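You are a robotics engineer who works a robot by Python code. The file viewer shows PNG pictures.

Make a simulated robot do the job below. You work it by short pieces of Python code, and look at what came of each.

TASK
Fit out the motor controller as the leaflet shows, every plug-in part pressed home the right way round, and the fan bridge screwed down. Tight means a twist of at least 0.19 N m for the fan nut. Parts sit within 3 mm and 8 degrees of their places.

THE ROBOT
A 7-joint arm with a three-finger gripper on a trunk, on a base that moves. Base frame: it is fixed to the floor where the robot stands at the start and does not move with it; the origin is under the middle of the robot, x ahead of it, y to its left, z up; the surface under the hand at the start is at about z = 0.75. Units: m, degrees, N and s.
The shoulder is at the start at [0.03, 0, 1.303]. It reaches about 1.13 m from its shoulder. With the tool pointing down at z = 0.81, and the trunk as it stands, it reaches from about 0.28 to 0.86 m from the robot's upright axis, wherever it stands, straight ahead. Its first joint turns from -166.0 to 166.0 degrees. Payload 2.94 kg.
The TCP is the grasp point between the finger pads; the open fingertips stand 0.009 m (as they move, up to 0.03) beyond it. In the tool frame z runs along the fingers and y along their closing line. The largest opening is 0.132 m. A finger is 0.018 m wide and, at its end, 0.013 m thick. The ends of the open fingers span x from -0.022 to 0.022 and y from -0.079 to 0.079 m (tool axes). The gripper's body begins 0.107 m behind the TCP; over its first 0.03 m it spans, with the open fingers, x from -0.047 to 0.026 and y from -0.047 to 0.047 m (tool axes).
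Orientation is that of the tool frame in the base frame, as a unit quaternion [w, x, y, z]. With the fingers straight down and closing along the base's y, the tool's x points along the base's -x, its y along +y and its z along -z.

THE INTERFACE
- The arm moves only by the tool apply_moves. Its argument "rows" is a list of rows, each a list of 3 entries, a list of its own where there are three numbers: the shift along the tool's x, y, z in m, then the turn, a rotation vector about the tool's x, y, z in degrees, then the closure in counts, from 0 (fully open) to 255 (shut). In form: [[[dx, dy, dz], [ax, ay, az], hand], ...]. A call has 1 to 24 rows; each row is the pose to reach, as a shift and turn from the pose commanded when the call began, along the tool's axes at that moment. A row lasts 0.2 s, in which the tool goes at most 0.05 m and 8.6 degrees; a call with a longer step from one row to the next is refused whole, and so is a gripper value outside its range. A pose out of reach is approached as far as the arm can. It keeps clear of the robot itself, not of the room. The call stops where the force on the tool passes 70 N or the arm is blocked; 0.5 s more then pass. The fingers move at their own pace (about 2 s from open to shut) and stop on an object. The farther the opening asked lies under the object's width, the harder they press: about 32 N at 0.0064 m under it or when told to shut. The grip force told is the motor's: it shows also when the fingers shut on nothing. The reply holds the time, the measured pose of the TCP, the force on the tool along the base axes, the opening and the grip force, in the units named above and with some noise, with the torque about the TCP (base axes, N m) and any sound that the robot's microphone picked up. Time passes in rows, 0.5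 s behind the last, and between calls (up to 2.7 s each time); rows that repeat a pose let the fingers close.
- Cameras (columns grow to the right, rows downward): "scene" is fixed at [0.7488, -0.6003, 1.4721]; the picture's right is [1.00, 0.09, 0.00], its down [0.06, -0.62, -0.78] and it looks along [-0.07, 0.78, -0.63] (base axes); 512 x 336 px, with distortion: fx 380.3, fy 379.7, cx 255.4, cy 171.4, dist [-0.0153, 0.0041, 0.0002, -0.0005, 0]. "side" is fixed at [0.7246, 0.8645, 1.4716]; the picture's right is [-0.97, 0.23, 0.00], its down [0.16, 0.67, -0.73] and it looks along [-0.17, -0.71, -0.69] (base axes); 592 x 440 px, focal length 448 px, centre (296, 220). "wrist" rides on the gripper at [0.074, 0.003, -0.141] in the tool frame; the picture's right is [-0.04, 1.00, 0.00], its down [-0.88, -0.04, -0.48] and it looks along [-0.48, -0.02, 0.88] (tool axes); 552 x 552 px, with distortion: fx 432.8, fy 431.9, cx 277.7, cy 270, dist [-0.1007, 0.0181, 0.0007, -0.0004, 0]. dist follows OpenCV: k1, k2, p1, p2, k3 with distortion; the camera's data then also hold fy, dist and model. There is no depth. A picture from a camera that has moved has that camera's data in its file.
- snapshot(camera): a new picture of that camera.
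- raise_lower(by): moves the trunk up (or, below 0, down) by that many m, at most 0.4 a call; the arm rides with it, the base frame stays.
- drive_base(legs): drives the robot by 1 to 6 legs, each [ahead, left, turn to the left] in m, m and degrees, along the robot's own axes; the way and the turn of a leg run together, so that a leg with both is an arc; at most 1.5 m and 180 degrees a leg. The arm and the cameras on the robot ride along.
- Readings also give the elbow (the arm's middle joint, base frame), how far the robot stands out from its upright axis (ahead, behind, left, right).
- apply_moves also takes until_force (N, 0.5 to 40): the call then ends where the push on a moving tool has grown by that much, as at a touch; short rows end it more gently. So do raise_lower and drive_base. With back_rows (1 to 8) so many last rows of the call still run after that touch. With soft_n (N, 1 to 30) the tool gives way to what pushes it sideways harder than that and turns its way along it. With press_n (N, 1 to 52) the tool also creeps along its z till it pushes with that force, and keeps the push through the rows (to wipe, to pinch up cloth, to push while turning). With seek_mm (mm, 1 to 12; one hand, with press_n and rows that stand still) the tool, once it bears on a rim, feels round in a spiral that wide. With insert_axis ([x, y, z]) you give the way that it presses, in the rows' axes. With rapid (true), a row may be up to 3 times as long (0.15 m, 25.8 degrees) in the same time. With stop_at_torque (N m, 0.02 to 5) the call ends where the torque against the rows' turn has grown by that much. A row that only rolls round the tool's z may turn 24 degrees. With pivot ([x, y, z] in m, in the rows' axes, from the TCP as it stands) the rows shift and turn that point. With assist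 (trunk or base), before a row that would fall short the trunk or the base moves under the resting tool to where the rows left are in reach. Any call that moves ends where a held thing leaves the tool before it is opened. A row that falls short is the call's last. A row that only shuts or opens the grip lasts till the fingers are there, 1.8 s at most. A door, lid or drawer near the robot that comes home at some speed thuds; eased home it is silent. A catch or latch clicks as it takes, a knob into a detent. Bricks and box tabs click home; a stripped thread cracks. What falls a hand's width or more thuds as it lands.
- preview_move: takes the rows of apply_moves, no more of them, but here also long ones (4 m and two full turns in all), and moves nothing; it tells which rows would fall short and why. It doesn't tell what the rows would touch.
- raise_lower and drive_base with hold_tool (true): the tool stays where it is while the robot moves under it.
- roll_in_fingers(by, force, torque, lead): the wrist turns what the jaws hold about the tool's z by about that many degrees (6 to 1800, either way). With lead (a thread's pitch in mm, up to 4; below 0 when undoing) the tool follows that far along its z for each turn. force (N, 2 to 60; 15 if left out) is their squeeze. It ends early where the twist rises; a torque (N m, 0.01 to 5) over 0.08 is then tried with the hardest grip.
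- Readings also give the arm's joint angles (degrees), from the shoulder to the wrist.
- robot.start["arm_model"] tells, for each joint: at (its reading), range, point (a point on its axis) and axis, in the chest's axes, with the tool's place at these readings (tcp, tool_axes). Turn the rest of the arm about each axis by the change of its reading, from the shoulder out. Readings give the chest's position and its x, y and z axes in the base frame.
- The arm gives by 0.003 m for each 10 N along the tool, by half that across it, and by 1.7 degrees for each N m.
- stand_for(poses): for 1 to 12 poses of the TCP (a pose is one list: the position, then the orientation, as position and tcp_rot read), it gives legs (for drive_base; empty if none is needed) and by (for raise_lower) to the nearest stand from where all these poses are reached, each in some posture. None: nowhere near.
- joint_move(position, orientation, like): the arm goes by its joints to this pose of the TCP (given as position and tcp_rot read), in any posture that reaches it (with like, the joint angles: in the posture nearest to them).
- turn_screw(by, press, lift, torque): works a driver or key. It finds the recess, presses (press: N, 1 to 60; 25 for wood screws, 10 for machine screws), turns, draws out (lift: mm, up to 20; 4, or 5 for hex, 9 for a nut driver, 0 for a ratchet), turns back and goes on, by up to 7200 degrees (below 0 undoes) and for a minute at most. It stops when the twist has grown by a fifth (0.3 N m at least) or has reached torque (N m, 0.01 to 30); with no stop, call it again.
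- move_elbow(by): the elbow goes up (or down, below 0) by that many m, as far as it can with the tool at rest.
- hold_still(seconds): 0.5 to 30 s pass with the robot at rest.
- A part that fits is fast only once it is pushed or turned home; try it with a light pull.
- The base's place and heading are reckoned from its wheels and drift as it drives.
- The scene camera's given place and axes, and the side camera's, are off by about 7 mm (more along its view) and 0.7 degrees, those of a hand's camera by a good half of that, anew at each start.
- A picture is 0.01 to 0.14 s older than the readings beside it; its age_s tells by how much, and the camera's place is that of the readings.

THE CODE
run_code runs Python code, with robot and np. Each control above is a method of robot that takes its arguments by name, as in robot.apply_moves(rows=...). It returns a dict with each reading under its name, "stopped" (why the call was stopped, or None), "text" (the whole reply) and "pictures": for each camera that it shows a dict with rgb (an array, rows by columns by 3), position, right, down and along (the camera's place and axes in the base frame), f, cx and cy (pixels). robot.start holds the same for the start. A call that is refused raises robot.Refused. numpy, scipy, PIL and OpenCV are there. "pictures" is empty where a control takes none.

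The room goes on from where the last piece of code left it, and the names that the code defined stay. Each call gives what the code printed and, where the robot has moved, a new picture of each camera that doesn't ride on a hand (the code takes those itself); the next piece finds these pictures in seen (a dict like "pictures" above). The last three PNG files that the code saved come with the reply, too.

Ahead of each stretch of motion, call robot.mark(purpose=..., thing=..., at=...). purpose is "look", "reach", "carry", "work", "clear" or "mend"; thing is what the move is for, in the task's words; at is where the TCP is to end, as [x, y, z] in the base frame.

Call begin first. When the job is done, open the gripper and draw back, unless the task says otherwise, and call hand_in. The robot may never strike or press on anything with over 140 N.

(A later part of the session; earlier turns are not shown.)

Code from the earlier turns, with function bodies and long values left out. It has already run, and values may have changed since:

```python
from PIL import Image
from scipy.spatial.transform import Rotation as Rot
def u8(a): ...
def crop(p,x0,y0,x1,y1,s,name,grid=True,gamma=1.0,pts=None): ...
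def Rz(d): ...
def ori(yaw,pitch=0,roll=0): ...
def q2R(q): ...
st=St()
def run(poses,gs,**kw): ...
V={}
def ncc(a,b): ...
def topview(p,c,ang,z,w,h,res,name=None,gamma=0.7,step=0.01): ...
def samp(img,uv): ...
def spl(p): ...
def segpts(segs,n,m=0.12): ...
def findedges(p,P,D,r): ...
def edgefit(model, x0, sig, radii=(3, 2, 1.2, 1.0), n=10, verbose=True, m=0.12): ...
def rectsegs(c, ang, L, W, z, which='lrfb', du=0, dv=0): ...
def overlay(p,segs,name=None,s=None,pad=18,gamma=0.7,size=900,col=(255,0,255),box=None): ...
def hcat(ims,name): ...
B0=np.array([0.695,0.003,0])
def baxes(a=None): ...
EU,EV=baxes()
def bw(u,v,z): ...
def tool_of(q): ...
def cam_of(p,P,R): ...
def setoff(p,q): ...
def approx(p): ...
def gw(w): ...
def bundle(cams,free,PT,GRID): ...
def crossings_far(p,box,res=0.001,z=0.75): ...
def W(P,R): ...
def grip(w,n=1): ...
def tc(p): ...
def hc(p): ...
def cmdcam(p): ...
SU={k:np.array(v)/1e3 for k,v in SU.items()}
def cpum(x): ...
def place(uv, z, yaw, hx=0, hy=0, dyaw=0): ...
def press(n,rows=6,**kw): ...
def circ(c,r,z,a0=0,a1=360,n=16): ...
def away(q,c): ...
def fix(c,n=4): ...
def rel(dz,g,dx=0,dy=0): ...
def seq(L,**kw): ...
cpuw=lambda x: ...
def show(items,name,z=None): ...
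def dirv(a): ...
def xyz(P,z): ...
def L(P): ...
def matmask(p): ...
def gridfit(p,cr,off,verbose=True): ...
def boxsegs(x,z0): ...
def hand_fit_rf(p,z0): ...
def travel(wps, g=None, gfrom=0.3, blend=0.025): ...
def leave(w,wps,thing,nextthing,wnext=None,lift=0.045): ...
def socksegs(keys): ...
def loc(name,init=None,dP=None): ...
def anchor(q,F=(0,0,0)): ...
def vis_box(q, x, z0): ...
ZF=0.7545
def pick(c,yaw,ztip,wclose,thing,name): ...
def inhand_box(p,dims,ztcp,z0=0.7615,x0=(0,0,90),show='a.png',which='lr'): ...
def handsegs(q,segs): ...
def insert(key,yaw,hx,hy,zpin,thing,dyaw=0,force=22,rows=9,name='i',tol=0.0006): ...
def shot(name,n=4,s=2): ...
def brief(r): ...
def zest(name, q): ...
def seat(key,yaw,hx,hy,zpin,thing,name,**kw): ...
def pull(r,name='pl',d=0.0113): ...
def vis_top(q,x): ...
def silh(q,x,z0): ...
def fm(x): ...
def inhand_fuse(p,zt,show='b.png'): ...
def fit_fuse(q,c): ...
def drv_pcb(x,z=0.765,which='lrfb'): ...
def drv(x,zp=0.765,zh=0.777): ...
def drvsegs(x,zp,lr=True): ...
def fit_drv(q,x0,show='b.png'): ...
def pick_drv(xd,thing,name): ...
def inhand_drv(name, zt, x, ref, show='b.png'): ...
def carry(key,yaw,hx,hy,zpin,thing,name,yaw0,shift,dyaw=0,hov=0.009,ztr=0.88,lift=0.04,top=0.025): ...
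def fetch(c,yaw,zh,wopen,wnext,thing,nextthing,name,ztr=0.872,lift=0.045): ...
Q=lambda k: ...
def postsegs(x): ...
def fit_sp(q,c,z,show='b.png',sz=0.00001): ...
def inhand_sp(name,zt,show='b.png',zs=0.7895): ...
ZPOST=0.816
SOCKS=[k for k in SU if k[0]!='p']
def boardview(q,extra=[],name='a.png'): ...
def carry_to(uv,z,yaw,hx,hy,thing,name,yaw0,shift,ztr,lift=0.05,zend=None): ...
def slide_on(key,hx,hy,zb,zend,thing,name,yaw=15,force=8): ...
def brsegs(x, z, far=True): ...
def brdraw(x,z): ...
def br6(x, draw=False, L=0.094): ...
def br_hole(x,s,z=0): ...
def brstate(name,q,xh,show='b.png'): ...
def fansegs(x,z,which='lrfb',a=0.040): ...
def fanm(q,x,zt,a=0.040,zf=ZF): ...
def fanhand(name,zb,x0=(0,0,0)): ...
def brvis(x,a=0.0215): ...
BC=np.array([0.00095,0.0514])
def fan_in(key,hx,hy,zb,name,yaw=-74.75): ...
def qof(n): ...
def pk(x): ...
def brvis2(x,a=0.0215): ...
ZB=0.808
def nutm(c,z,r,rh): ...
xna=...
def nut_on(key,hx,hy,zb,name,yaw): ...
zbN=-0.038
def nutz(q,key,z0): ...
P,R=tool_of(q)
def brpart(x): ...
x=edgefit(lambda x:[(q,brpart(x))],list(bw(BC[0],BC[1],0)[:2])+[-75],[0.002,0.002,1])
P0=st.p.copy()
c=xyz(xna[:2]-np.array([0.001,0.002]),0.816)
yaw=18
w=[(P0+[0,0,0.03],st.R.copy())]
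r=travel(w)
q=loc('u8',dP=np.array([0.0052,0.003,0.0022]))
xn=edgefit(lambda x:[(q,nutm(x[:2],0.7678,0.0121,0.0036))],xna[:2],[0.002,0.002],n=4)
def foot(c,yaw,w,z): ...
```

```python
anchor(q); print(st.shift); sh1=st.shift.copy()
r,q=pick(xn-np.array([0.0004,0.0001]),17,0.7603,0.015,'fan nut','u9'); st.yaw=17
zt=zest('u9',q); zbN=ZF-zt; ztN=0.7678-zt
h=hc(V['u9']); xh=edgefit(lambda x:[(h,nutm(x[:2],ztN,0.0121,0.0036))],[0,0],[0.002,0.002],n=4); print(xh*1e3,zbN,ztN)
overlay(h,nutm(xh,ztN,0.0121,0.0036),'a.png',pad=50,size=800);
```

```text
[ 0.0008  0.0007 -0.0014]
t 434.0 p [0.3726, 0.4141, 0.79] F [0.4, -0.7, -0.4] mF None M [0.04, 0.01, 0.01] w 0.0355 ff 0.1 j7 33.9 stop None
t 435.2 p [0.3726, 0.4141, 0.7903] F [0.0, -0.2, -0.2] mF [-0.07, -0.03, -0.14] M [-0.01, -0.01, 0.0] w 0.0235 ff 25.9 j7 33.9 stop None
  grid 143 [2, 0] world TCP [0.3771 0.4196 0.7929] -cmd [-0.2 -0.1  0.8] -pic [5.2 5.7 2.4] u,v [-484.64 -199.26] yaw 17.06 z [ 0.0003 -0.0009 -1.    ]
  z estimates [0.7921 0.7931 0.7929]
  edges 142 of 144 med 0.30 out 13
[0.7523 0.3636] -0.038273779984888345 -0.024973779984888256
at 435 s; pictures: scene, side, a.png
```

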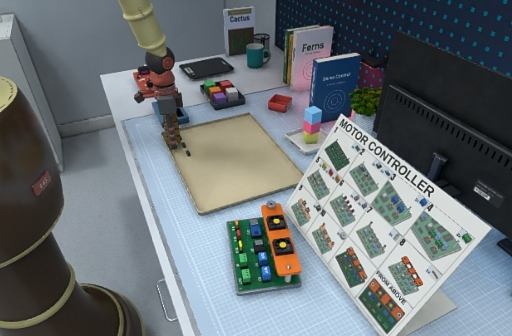

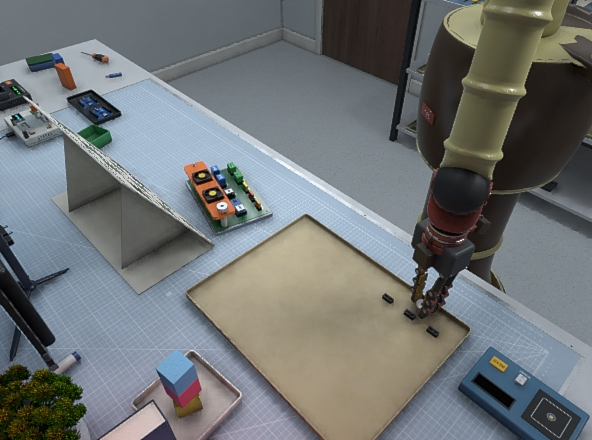

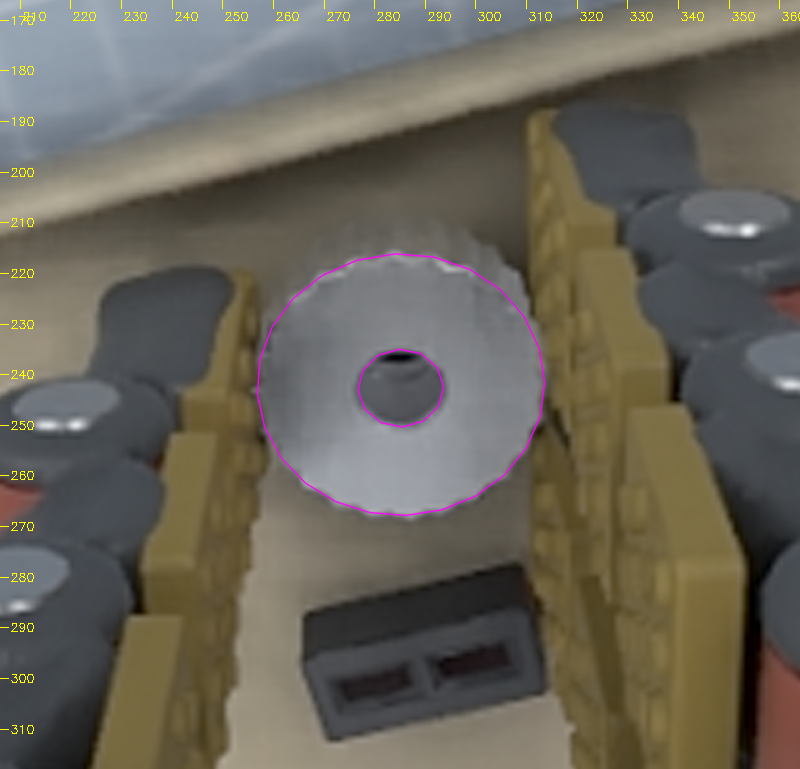

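```python
anchor(q); hx,hy=0.0006,0.0004; zbN=-0.0382
r,q=carry_to(SU['pR'],0.865,105,hx,hy,'fan nut','u10',st.yaw,np.array([0.0015,0.001,0]),0.892,zend=0.850)
h=hc(V['u10']); xh=edgefit(lambda x:[(h,nutm(x[:2],ztN,0.0121,0.0036))],[0,0],[0.002,0.002],n=4); print(xh*1e3)
overlay(q,circ(bw(*SU['pR'],0),0.002,ZPOST)+circ(bw(*SU['pR'],0),0.0045,0.808),'a.png',box=(130,110,440,440),size=1000);
```

```text
t 440.6 p [0.7641, -0.0803, 0.8621] F [-0.2, -0.2, -0.5] mF None M [0.03, -0.01, -0.03] w 0.0235 ff 30.9 j7 -111.3 stop None
  grid 445 [2, 0] world TCP [ 0.7683 -0.0787  0.8648] -cmd [-1.2 -2.6 -0.2] -pic [2.9 1.9 1.3] u,v [97.86 49.64] yaw 104.80 z [ 0.0006 -0.0001 -1.    ]
  edges 142 of 144 med 0.33 out 12
[0.9021 0.298 ]
at 441 s; pictures: scene, side, a.png
```

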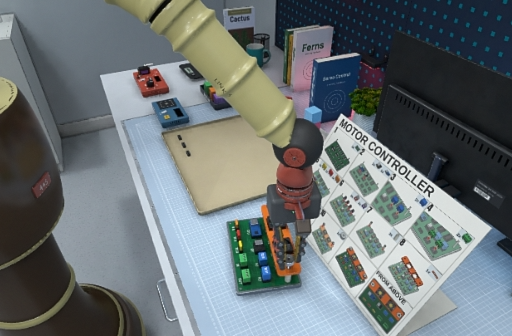

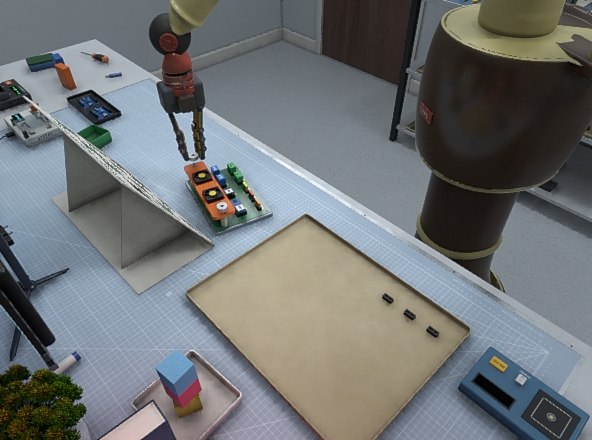

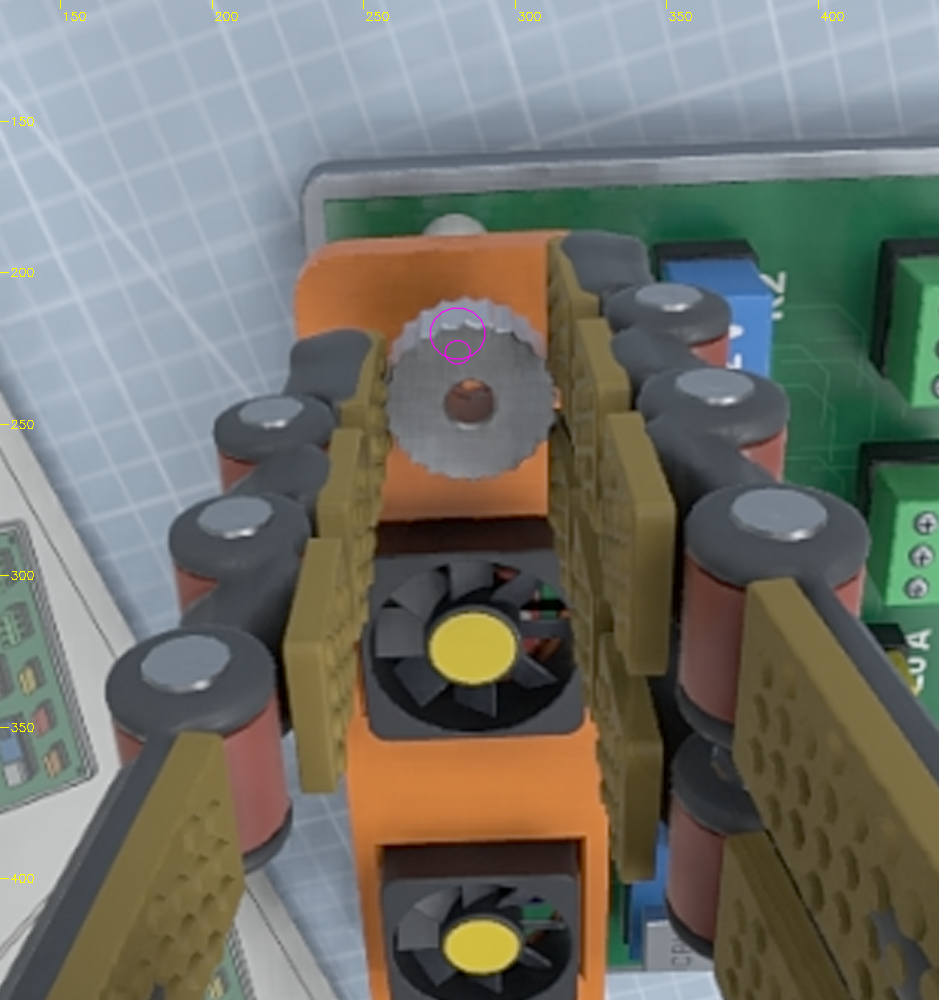

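```python
anchor(q); hx,hy=0.0007,0.00035
r,q=nut_on('pR',hx,hy,zbN,'u11',105); print(r['text'][:220])
overlay(q,circ(bw(*SU['pR'],0),0.002,ZPOST),'a.png',box=(210,160,360,310),size=700);
```

```text
t 441.6 p [0.7664, -0.0788, 0.8537] F [-0.3, -0.5, 0.0] mF None M [0.02, -0.01, -0.01] w 0.0235 ff 31.3 j7 -111.2 stop None
  grid 400 [2, 0] world TCP [ 0.7699 -0.0762  0.8563] -cmd [0.8 0.1 0.1] -pic [4.6 2.3 1.9] u,v [95.86 51.9 ] yaw 104.81 z [-0.0003 -0.0007 -1.    ]
  error mm [0.44 0.04]
t 443.2 p [0.7667, -0.0797, 0.8497] F [2.9, -0.2, 0.1] mF None M [-0.02, -0.09, 0.0] w 0.0235 ff 31.6 j7 -111.7 stop stopped in row 5: the force on the tool changed by as much as was asked; the commanded pose now lies on the row's line, as far along as the tool got
  grid 394 [2, 0] world TCP [ 0.7693 -0.0766  0.8508] -cmd [2.6 3.1 1.1] -pic [3.8 3.3 2.9] u,v [96.13 51.17] yaw 105.30 z [ 0.0013 -0.0011 -1.    ]
  lower end at 0.8126 error mm [-0.14 -0.43]
time_s: 443.2
position: [0.7667, -0.0797, 0.8497]
tcp_rot: [-0.001, 0.795, -0.607, 0.002]
contact_force: [2.9, -0.2, 0.1]
moment: [-0.02, -0.09, 0.0]
gripper_width: 0.0235
finger_force: 31.6
joint angles: [6.3, 59.6, 24.
at 443 s; pictures: scene, side, a.png
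```

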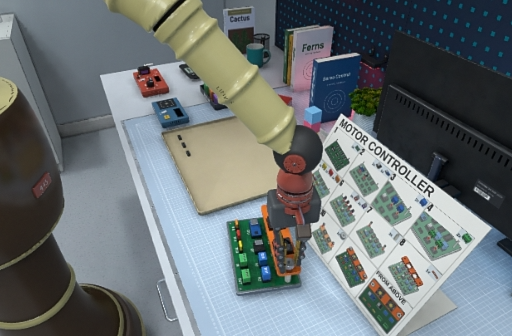

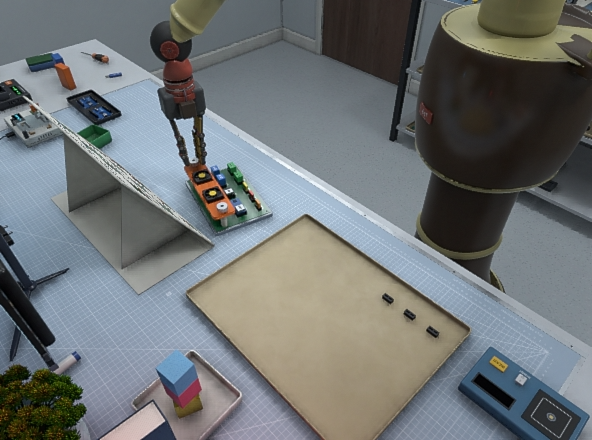

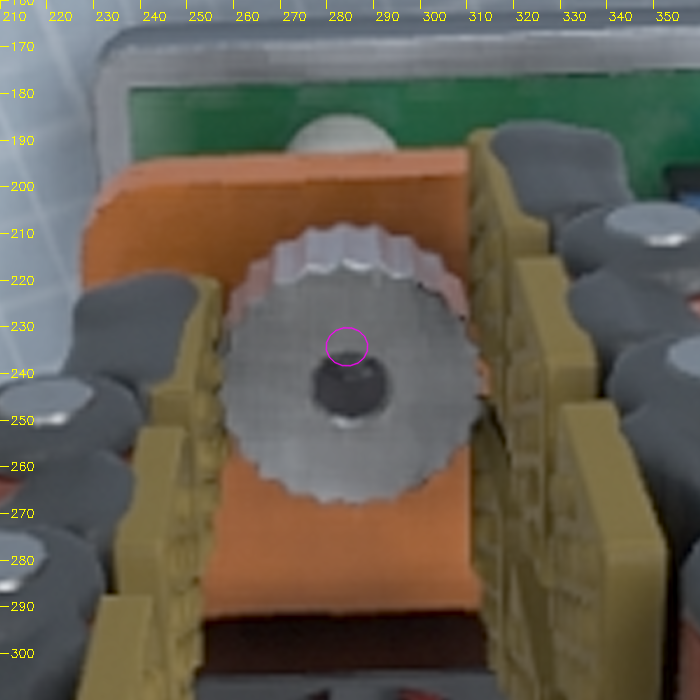

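```python
anchor(q); P0=st.p.copy(); hv=np.array([hx,hy,0])
robot.mark(purpose='work',thing='fan nut',at=L(bw(*SU['pR'],ZB-zbN)))
angs=(0,0,10,30,50,70,90,110,128,144,153,153)
ps=[(P0+Rz(105)@hv-Rz(105-a)@hv*(1-0.5*a/153),ori(105-a)) for a in angs]
r=run(ps,[st.g]*len(ps),press_n=4,stop_at_torque=0.12); print(r['text'])
shot('u12',s=0); q=loc('u12'); P,R=tool_of(q); print('  lower end at %.4f'%(P[2]+zbN))
x=nutz(q,'pR',0.825)
crop(V['u12'],150,100,420,370,3,'a.png');
```

```text
t 445.9 p [0.765, -0.0792, 0.8477] F [-1.0, -1.6, 4.1] mF None M [-0.07, 0.02, 0.03] w 0.0235 ff 31.0 j7 41.6 stop None
time_s: 445.9
position: [0.765, -0.0792, 0.8477]
tcp_rot: [0.002, 0.405, 0.914, 0.0]
contact_force: [-1.0, -1.6, 4.1]
moment: [-0.07, 0.02, 0.03]
gripper_width: 0.0235
finger_force: 31.0
joint angles: [6.2, 60.0, 24.4, 52.7, 0.0, 42.3, 41.6]
elbow: [0.448, -0.0443, 1.3938]
joints allow a turn about the tool's z of: [130.0, -210.0]
trunk travel left (down, up): [-0.367, 0.173]
robot x, y, heading: [0.0006, -0.0015, 0.2]
stands out: [0.82, 0.27, 0.274, 0.27]
chest position: [0.009, 0.001, 1.3016]
chest axes: [[1.0, 0.0, -0.0062], [0.0, 1.0, 0.0], [0.0062, 0.0, 1.0]]
  grid 585 [2, 0] world TCP [ 0.7678 -0.0753  0.8504] -cmd [2.8 3.9 2.7] -pic [2.7 3.4 3.3] u,v [94.45 50.08] yaw -47.64 z [ 0.0049 -0.0004 -1.    ]
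  lower end at 0.8122
  edges 143 of 144 med 0.30 out 20
nut top 0.8262788097492484 off [-0.6   0.09]
at 446 s; pictures: scene, side, a.png
```

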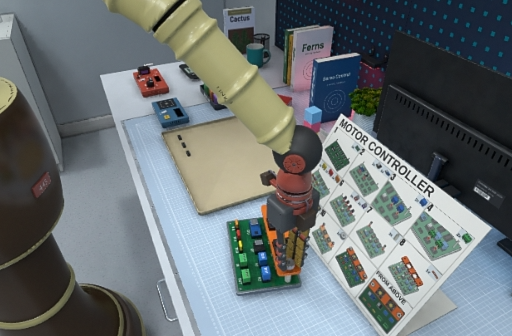

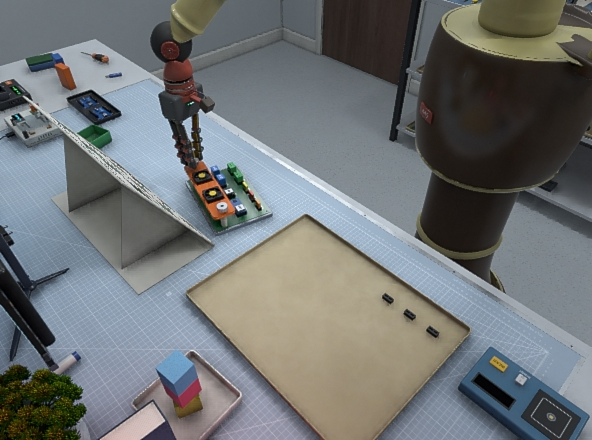

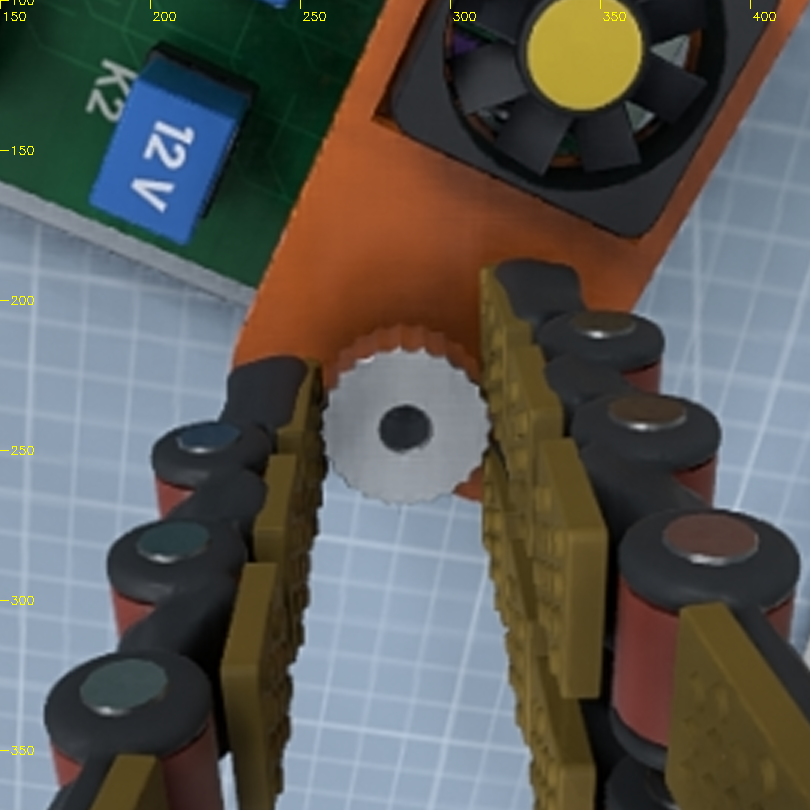

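```python
robot.mark(purpose='work',thing='fan nut',at=L(bw(*SU['pR'],ZB-zbN)))
r=robot.roll_in_fingers(by=1680,force=15,torque=0.26,lead=1.0); print(r['text'])
st.p=np.array(r['position']); st.R=q2R(r['tcp_rot'])
shot('u13',s=0); q=loc('u13'); P,R=tool_of(q)
x=nutz(q,'pR',0.822)
overlay(q,nutm(x[:2],x[2],0.0121,0.0036),'a.png',box=(100,60,450,400),s=3);
```

```text
time_s: 511.6
position: [0.7656, -0.0797, 0.8451]
tcp_rot: [-0.001, 0.983, 0.185, 0.002]
contact_force: [0.1, 0.0, -0.8]
mean force: [-0.19, -0.01, -0.96]
moment: [-0.04, -0.01, 0.02]
gripper_width: 0.0354
finger_force: 0.0
joint angles: [6.3, 60.5, 23.6, 53.2, 0.4, 42.2, 152.1]
elbow: [0.4465, -0.0447, 1.3919]
trunk travel left (down, up): [-0.367, 0.173]
robot x, y, heading: [0.0006, -0.0015, 0.2]
stands out: [0.858, 0.27, 0.275, 0.27]
chest position: [0.0086, 0.0012, 1.3019]
chest axes: [[1.0, 0.0, -0.0069], [0.0, 1.0, -0.0002], [0.0069, 0.0002, 1.0]]
fingers rolled: 1190.0
strokes: 8
  grid 427 [2, 0] world TCP [ 0.7694 -0.0752  0.8478] -cmd [3.8 4.5 2.7] -pic [4.  4.4 1.6] u,v [94.83 51.58] yaw -158.75 z [ 0.0036  0.0019 -1.    ]
  edges 144 of 144 med 0.40 out 14
nut top 0.8213550438776368 off [-0.49 -0.26]
at 512 s; pictures: scene, side, a.png
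```

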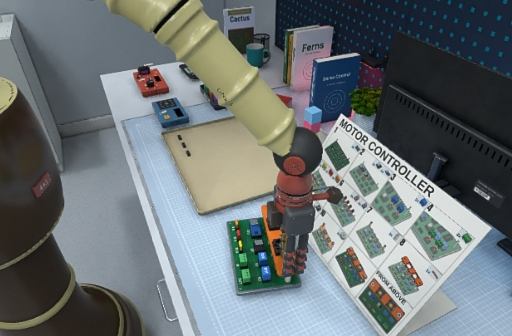

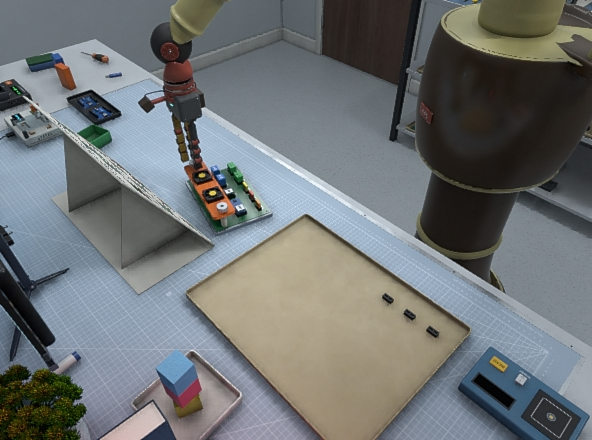

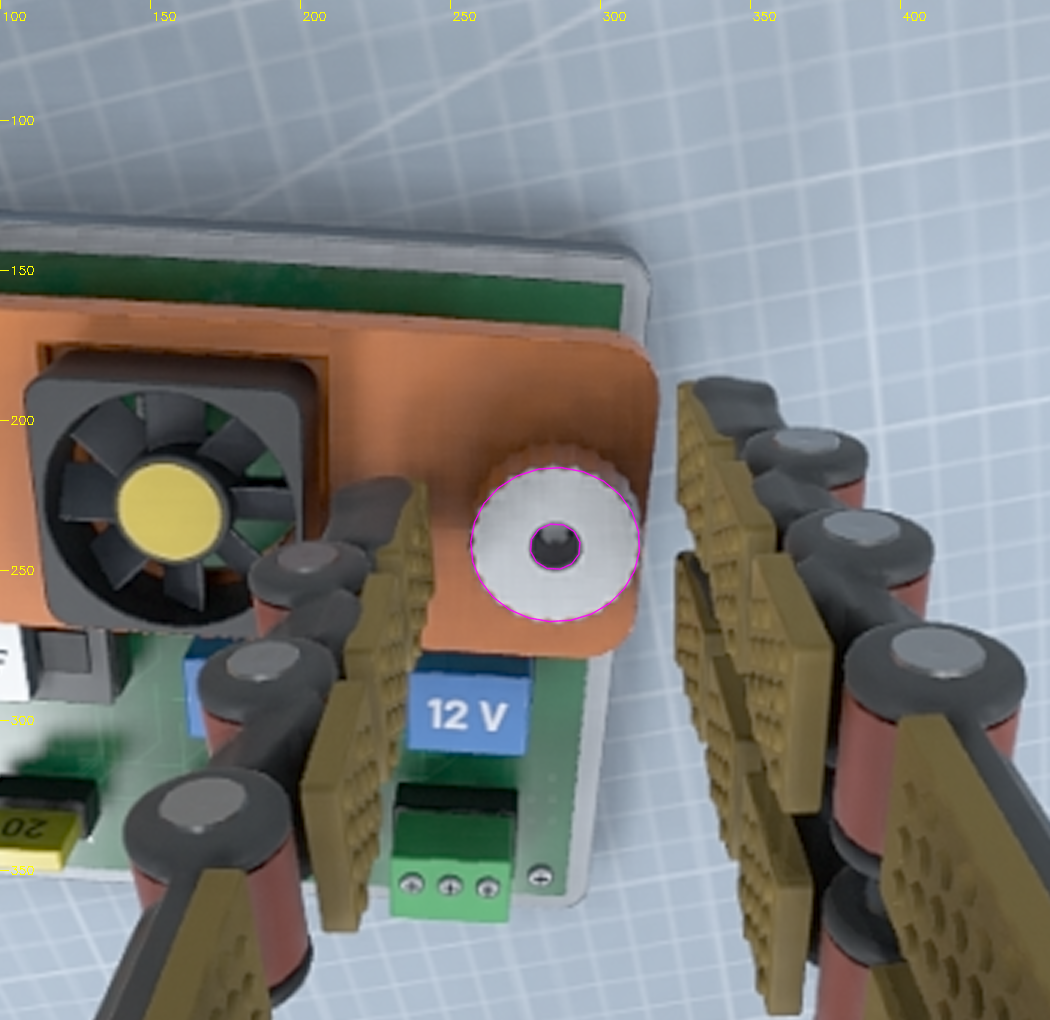

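```python
c=bw(*SU['fR'],0)
xx=edgefit(lambda x:[(q,circ(x[:2],0.008,x[2],n=12))],[c[0],c[1],0.817],[0.001,0.001,0.0005],n=4); print('fan hub',(xyz(xx,0)-B0)@EU,(xyz(xx,0)-B0)@EV,xx[2])
robot.mark(purpose='work',thing='fan nut',at=L(bw(*SU['pR'],ZB-zbN)))
r=robot.roll_in_fingers(by=480,force=15,torque=0.26,lead=1.0); print(r['text'])
st.p=np.array(r['position']); st.R=q2R(r['tcp_rot'])
shot('u14',s=0); q=loc('u14'); P,R=tool_of(q)
x=nutz(q,'pR',0.822)
overlay(q,nutm(x[:2],x[2],0.0121,0.0036),'a.png',box=(100,40,450,400),s=3);
```

```text
edges 48 of 48 med 0.13 out 0
fan hub 0.03749314825644909 0.0485357195037235 0.8124992806941838
time_s: 532.5
position: [0.7651, -0.0797, 0.8451]
tcp_rot: [-0.001, 0.363, 0.932, -0.002]
contact_force: [0.6, -0.2, 0.3]
mean force: [-0.21, -0.05, -0.02]
moment: [-0.03, 0.0, -0.01]
gripper_width: 0.0354
finger_force: 0.1
joint angles: [6.2, 60.6, 23.7, 53.0, -0.2, 42.4, 36.5]
elbow: [0.4482, -0.0463, 1.398]
trunk travel left (down, up): [-0.367, 0.173]
robot x, y, heading: [0.0006, -0.0015, 0.2]
stands out: [0.822, 0.27, 0.275, 0.27]
chest position: [0.0086, 0.0012, 1.3019]
chest axes: [[1.0, 0.0, -0.0069], [0.0, 1.0, -0.0003], [0.0069, 0.0003, 1.0]]
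fingers rolled: 109.0
strokes: 3
stopped: the twist at the wrist rose to the torque asked for
  grid 648 [2, 0] world TCP [ 0.7676 -0.0752  0.8478] -cmd [2.5 4.5 2.7] -pic [1.  3.5 2.6] u,v [94.3  49.85] yaw -42.52 z [ 0.     -0.0011 -1.    ]
  edges 142 of 144 med 0.35 out 18
nut top 0.8210196160562964 off [-0.17 -0.27]
at 533 s; pictures: scene, side, a.png
```

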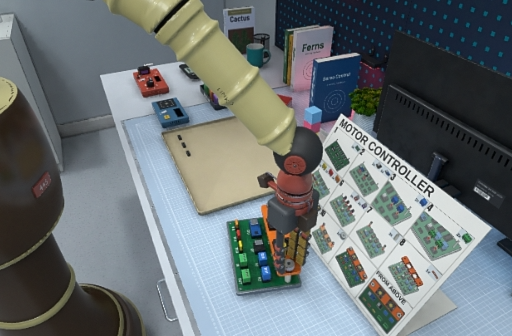

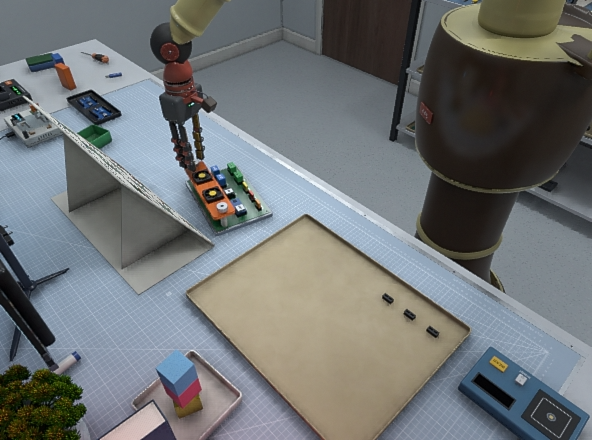

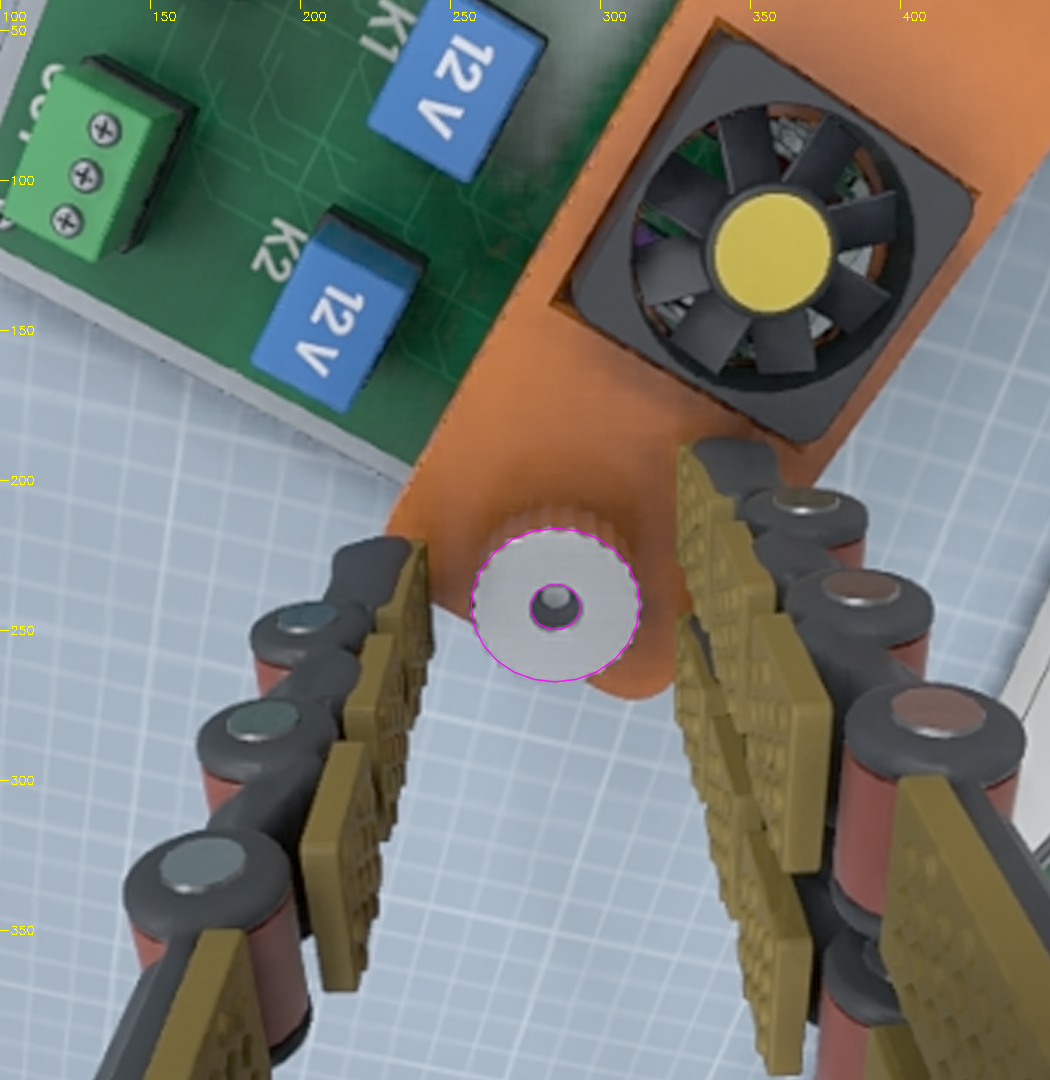

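```python
anchor(q); st.g=gw(0.0355); st.yaw=-42.5
P0=st.p.copy(); E=np.array([0.665,-0.02,0.99])
robot.mark(purpose='clear',thing='fan nut',at=L(E))
w=[(P0+[0,0,0.045],st.R.copy()),(np.array([0.73,-0.055,0.955]),ori(-25)),(E,ori(0))]
r=travel(w,g=0,gfrom=0.3); print(r['text'][:260])
shot('e1',n=6); q=loc('e1',dP=np.array([0.0033,0.003,0.0022]))
```

```text
t 534.8 p [0.6627, -0.0251, 0.9875] F [0.3, -0.7, -0.2] mF None M [-0.02, -0.03, -0.04] w 0.1314 ff 0.0 j7 -2.0 stop None
time_s: 534.8
position: [0.6627, -0.0251, 0.9875]
tcp_rot: [0.001, -0.001, 1.0, -0.002]
contact_force: [0.3, -0.7, -0.2]
moment: [-0.02, -0.03, -0.04]
gripper_width: 0.1314
finger_force: 0.0
joint angles: [2.2, 31.8, 31.4, 78.4, -0.3, 37.9, -2.0]
elbow: [0.367
  grid 846 [2, 0] world TCP [ 0.6646 -0.0198  0.9897] -cmd [-0.4  0.2 -0.3] -pic [0.9 4.5 2.6] u,v [ 14.16 -35.31] yaw 0.12 z [ 0.0043 -0.0026 -1.    ]
at 535 s; pictures: scene, side, w.png
```

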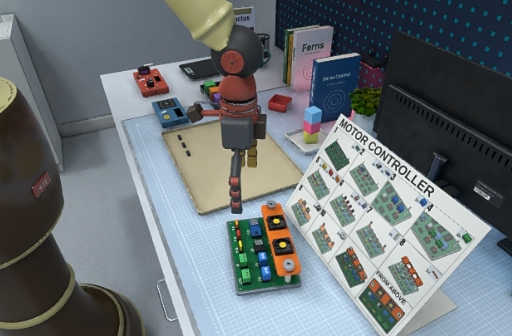

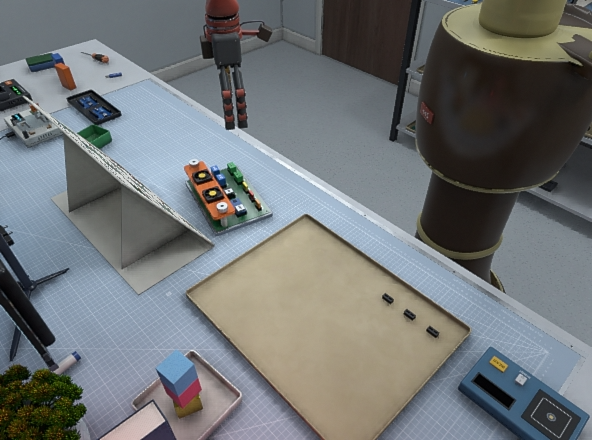

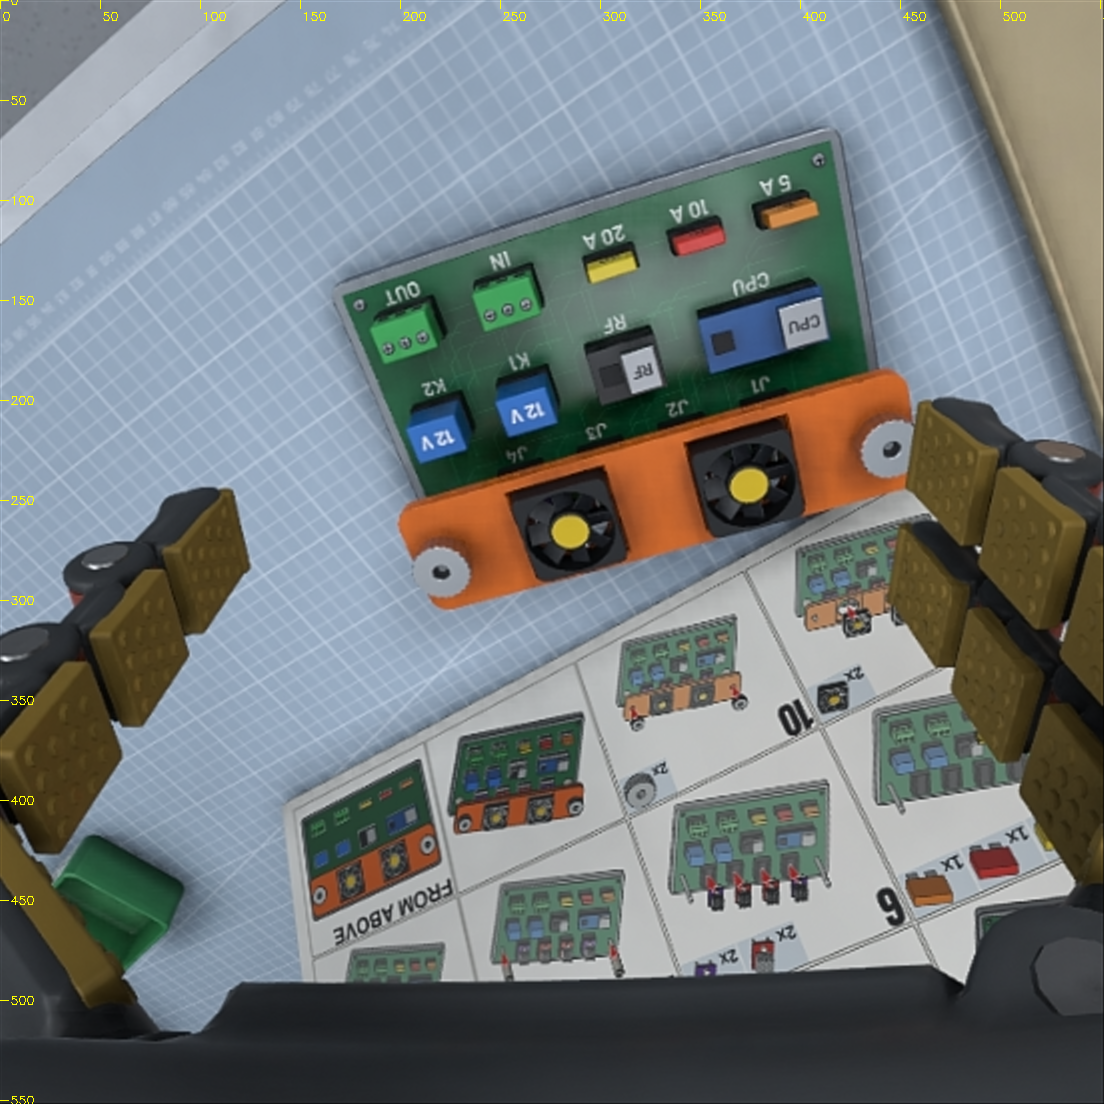

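```python
q1=q
for key,names in (('fR',('u13','u14','e1','u10')),('fL',('u7','u3','e1','u10'))):
    c=bw(*SU[key],0); qs=[qof(n) for n in names]
    x=edgefit(lambda x:[(qq,circ(x[:2],x[3],x[2],n=12)) for qq in qs],[c[0],c[1],0.817,0.0078],[0.001,0.001,0.001,0.0003],n=4)
    print(key,'u,v',np.round([(xyz(x,0)-B0)@EU*1e3,(xyz(x,0)-B0)@EV*1e3],1),'hub z %.4f'%x[2])
for key,names in (('pR',('u14','e1')),('pL',('u7','e1'))):
    c=bw(*SU[key],0); qs=[qof(n) for n in names]
    x=edgefit(lambda x:[(qq,nutm(x[:2],x[2],0.0121,0.0036)) for qq in qs],[c[0],c[1],0.8212],[0.001,0.001,0.001],n=4)
    print(key,'u,v',np.round([(xyz(x,0)-B0)@EU*1e3,(xyz(x,0)-B0)@EV*1e3],1),'top z %.4f'%x[2])
a=crop(V['e1'],160,55,470,315,3.6,None,gamma=0.75); Image.fromarray(a[::-1,::-1].copy()).save('a.png')
s_=fix('side',6); c_=fix('scene',6)
st0=robot.start['pictures']
Image.fromarray(np.vstack([np.hstack([st0['side']['rgb'],u8(s_['rgb'])]),np.pad(np.hstack([st0['scene']['rgb'],u8(c_['rgb'])]),((0,0),(0,160),(0,0)))])).resize((1776,1164)).save('b.png')
Image.fromarray(np.hstack([crop(c_,215,190,315,300,7,None)[:760],crop(s_,175,145,285,240,8,None)[:760]])).save('c.png')
```

```text
edges 192 of 192 med 0.17 out 1
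fR u,v [38.8 50.7] hub z 0.8172
  edges 186 of 192 med 0.20 out 7
fL u,v [-36.1  52. ] hub z 0.8172
  edges 286 of 288 med 0.24 out 13
pR u,v [95.1 50.7] top z 0.8217
  edges 284 of 288 med 0.27 out 18
pL u,v [-92.8  50.9] top z 0.8213
at 535 s; pictures: a.png, b.png, c.png
```

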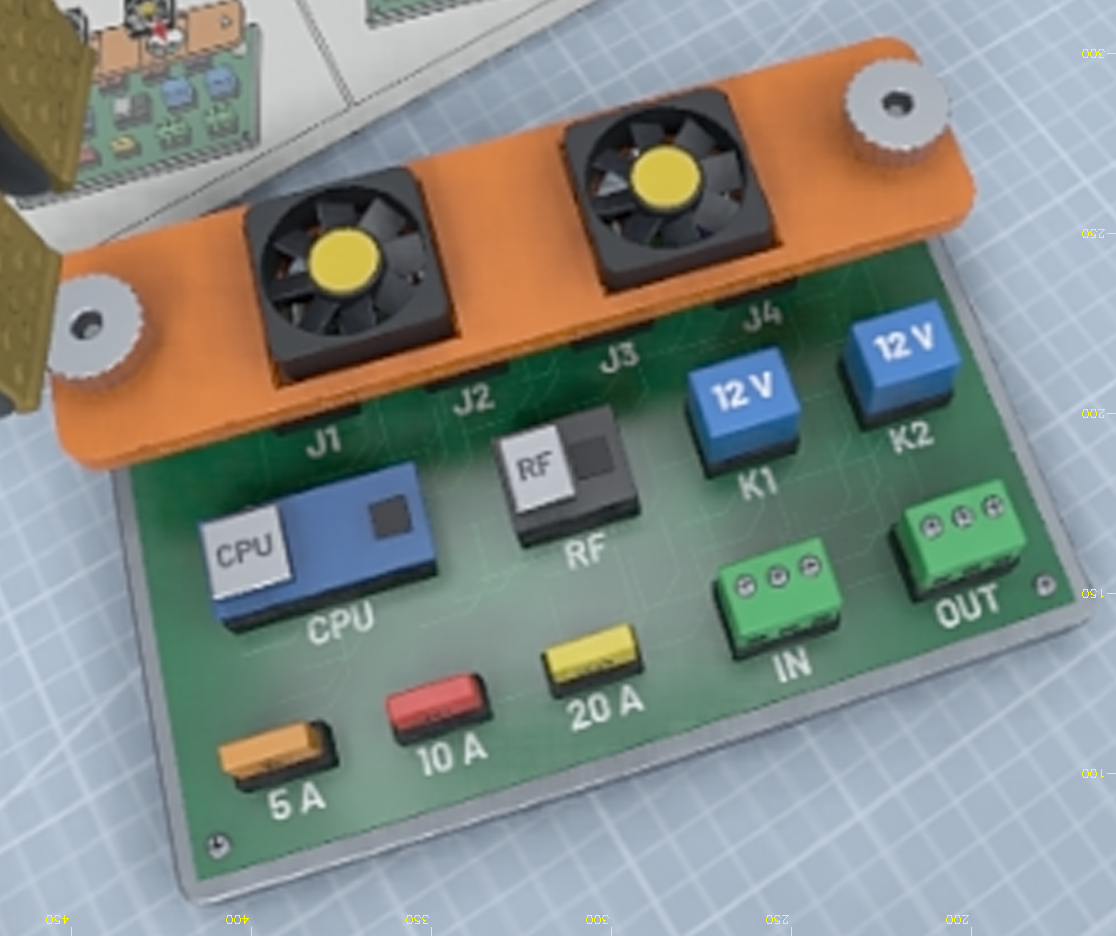

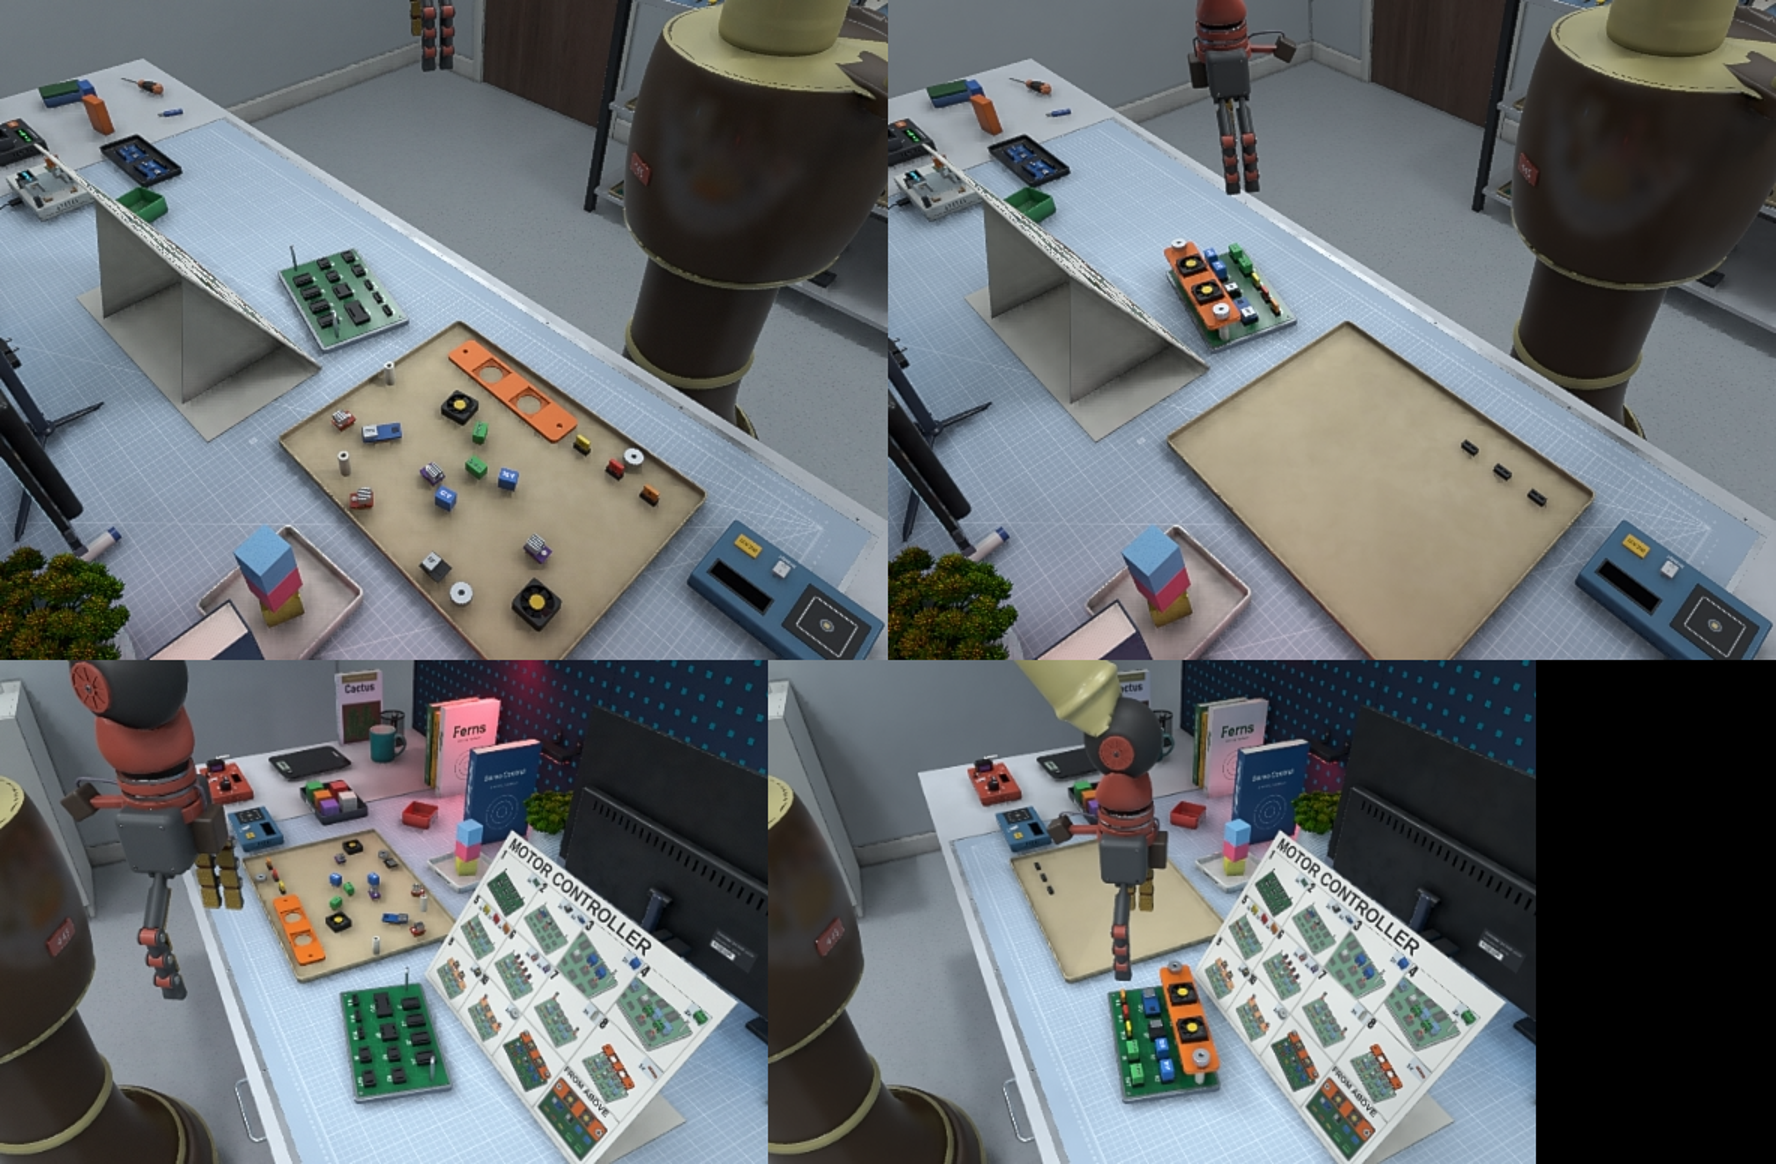

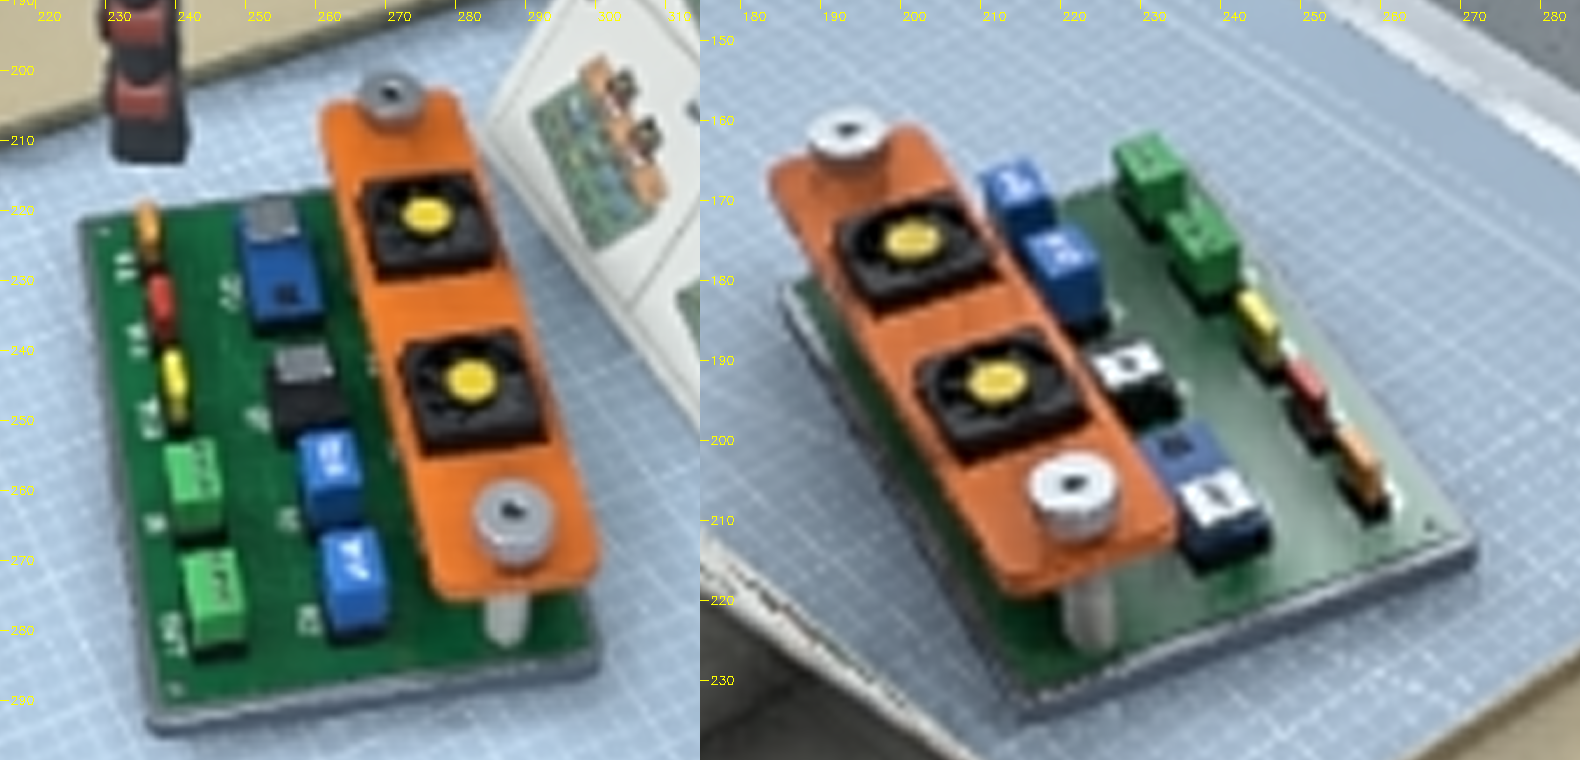

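Request:
hand_in()

```text
Handed in.
```

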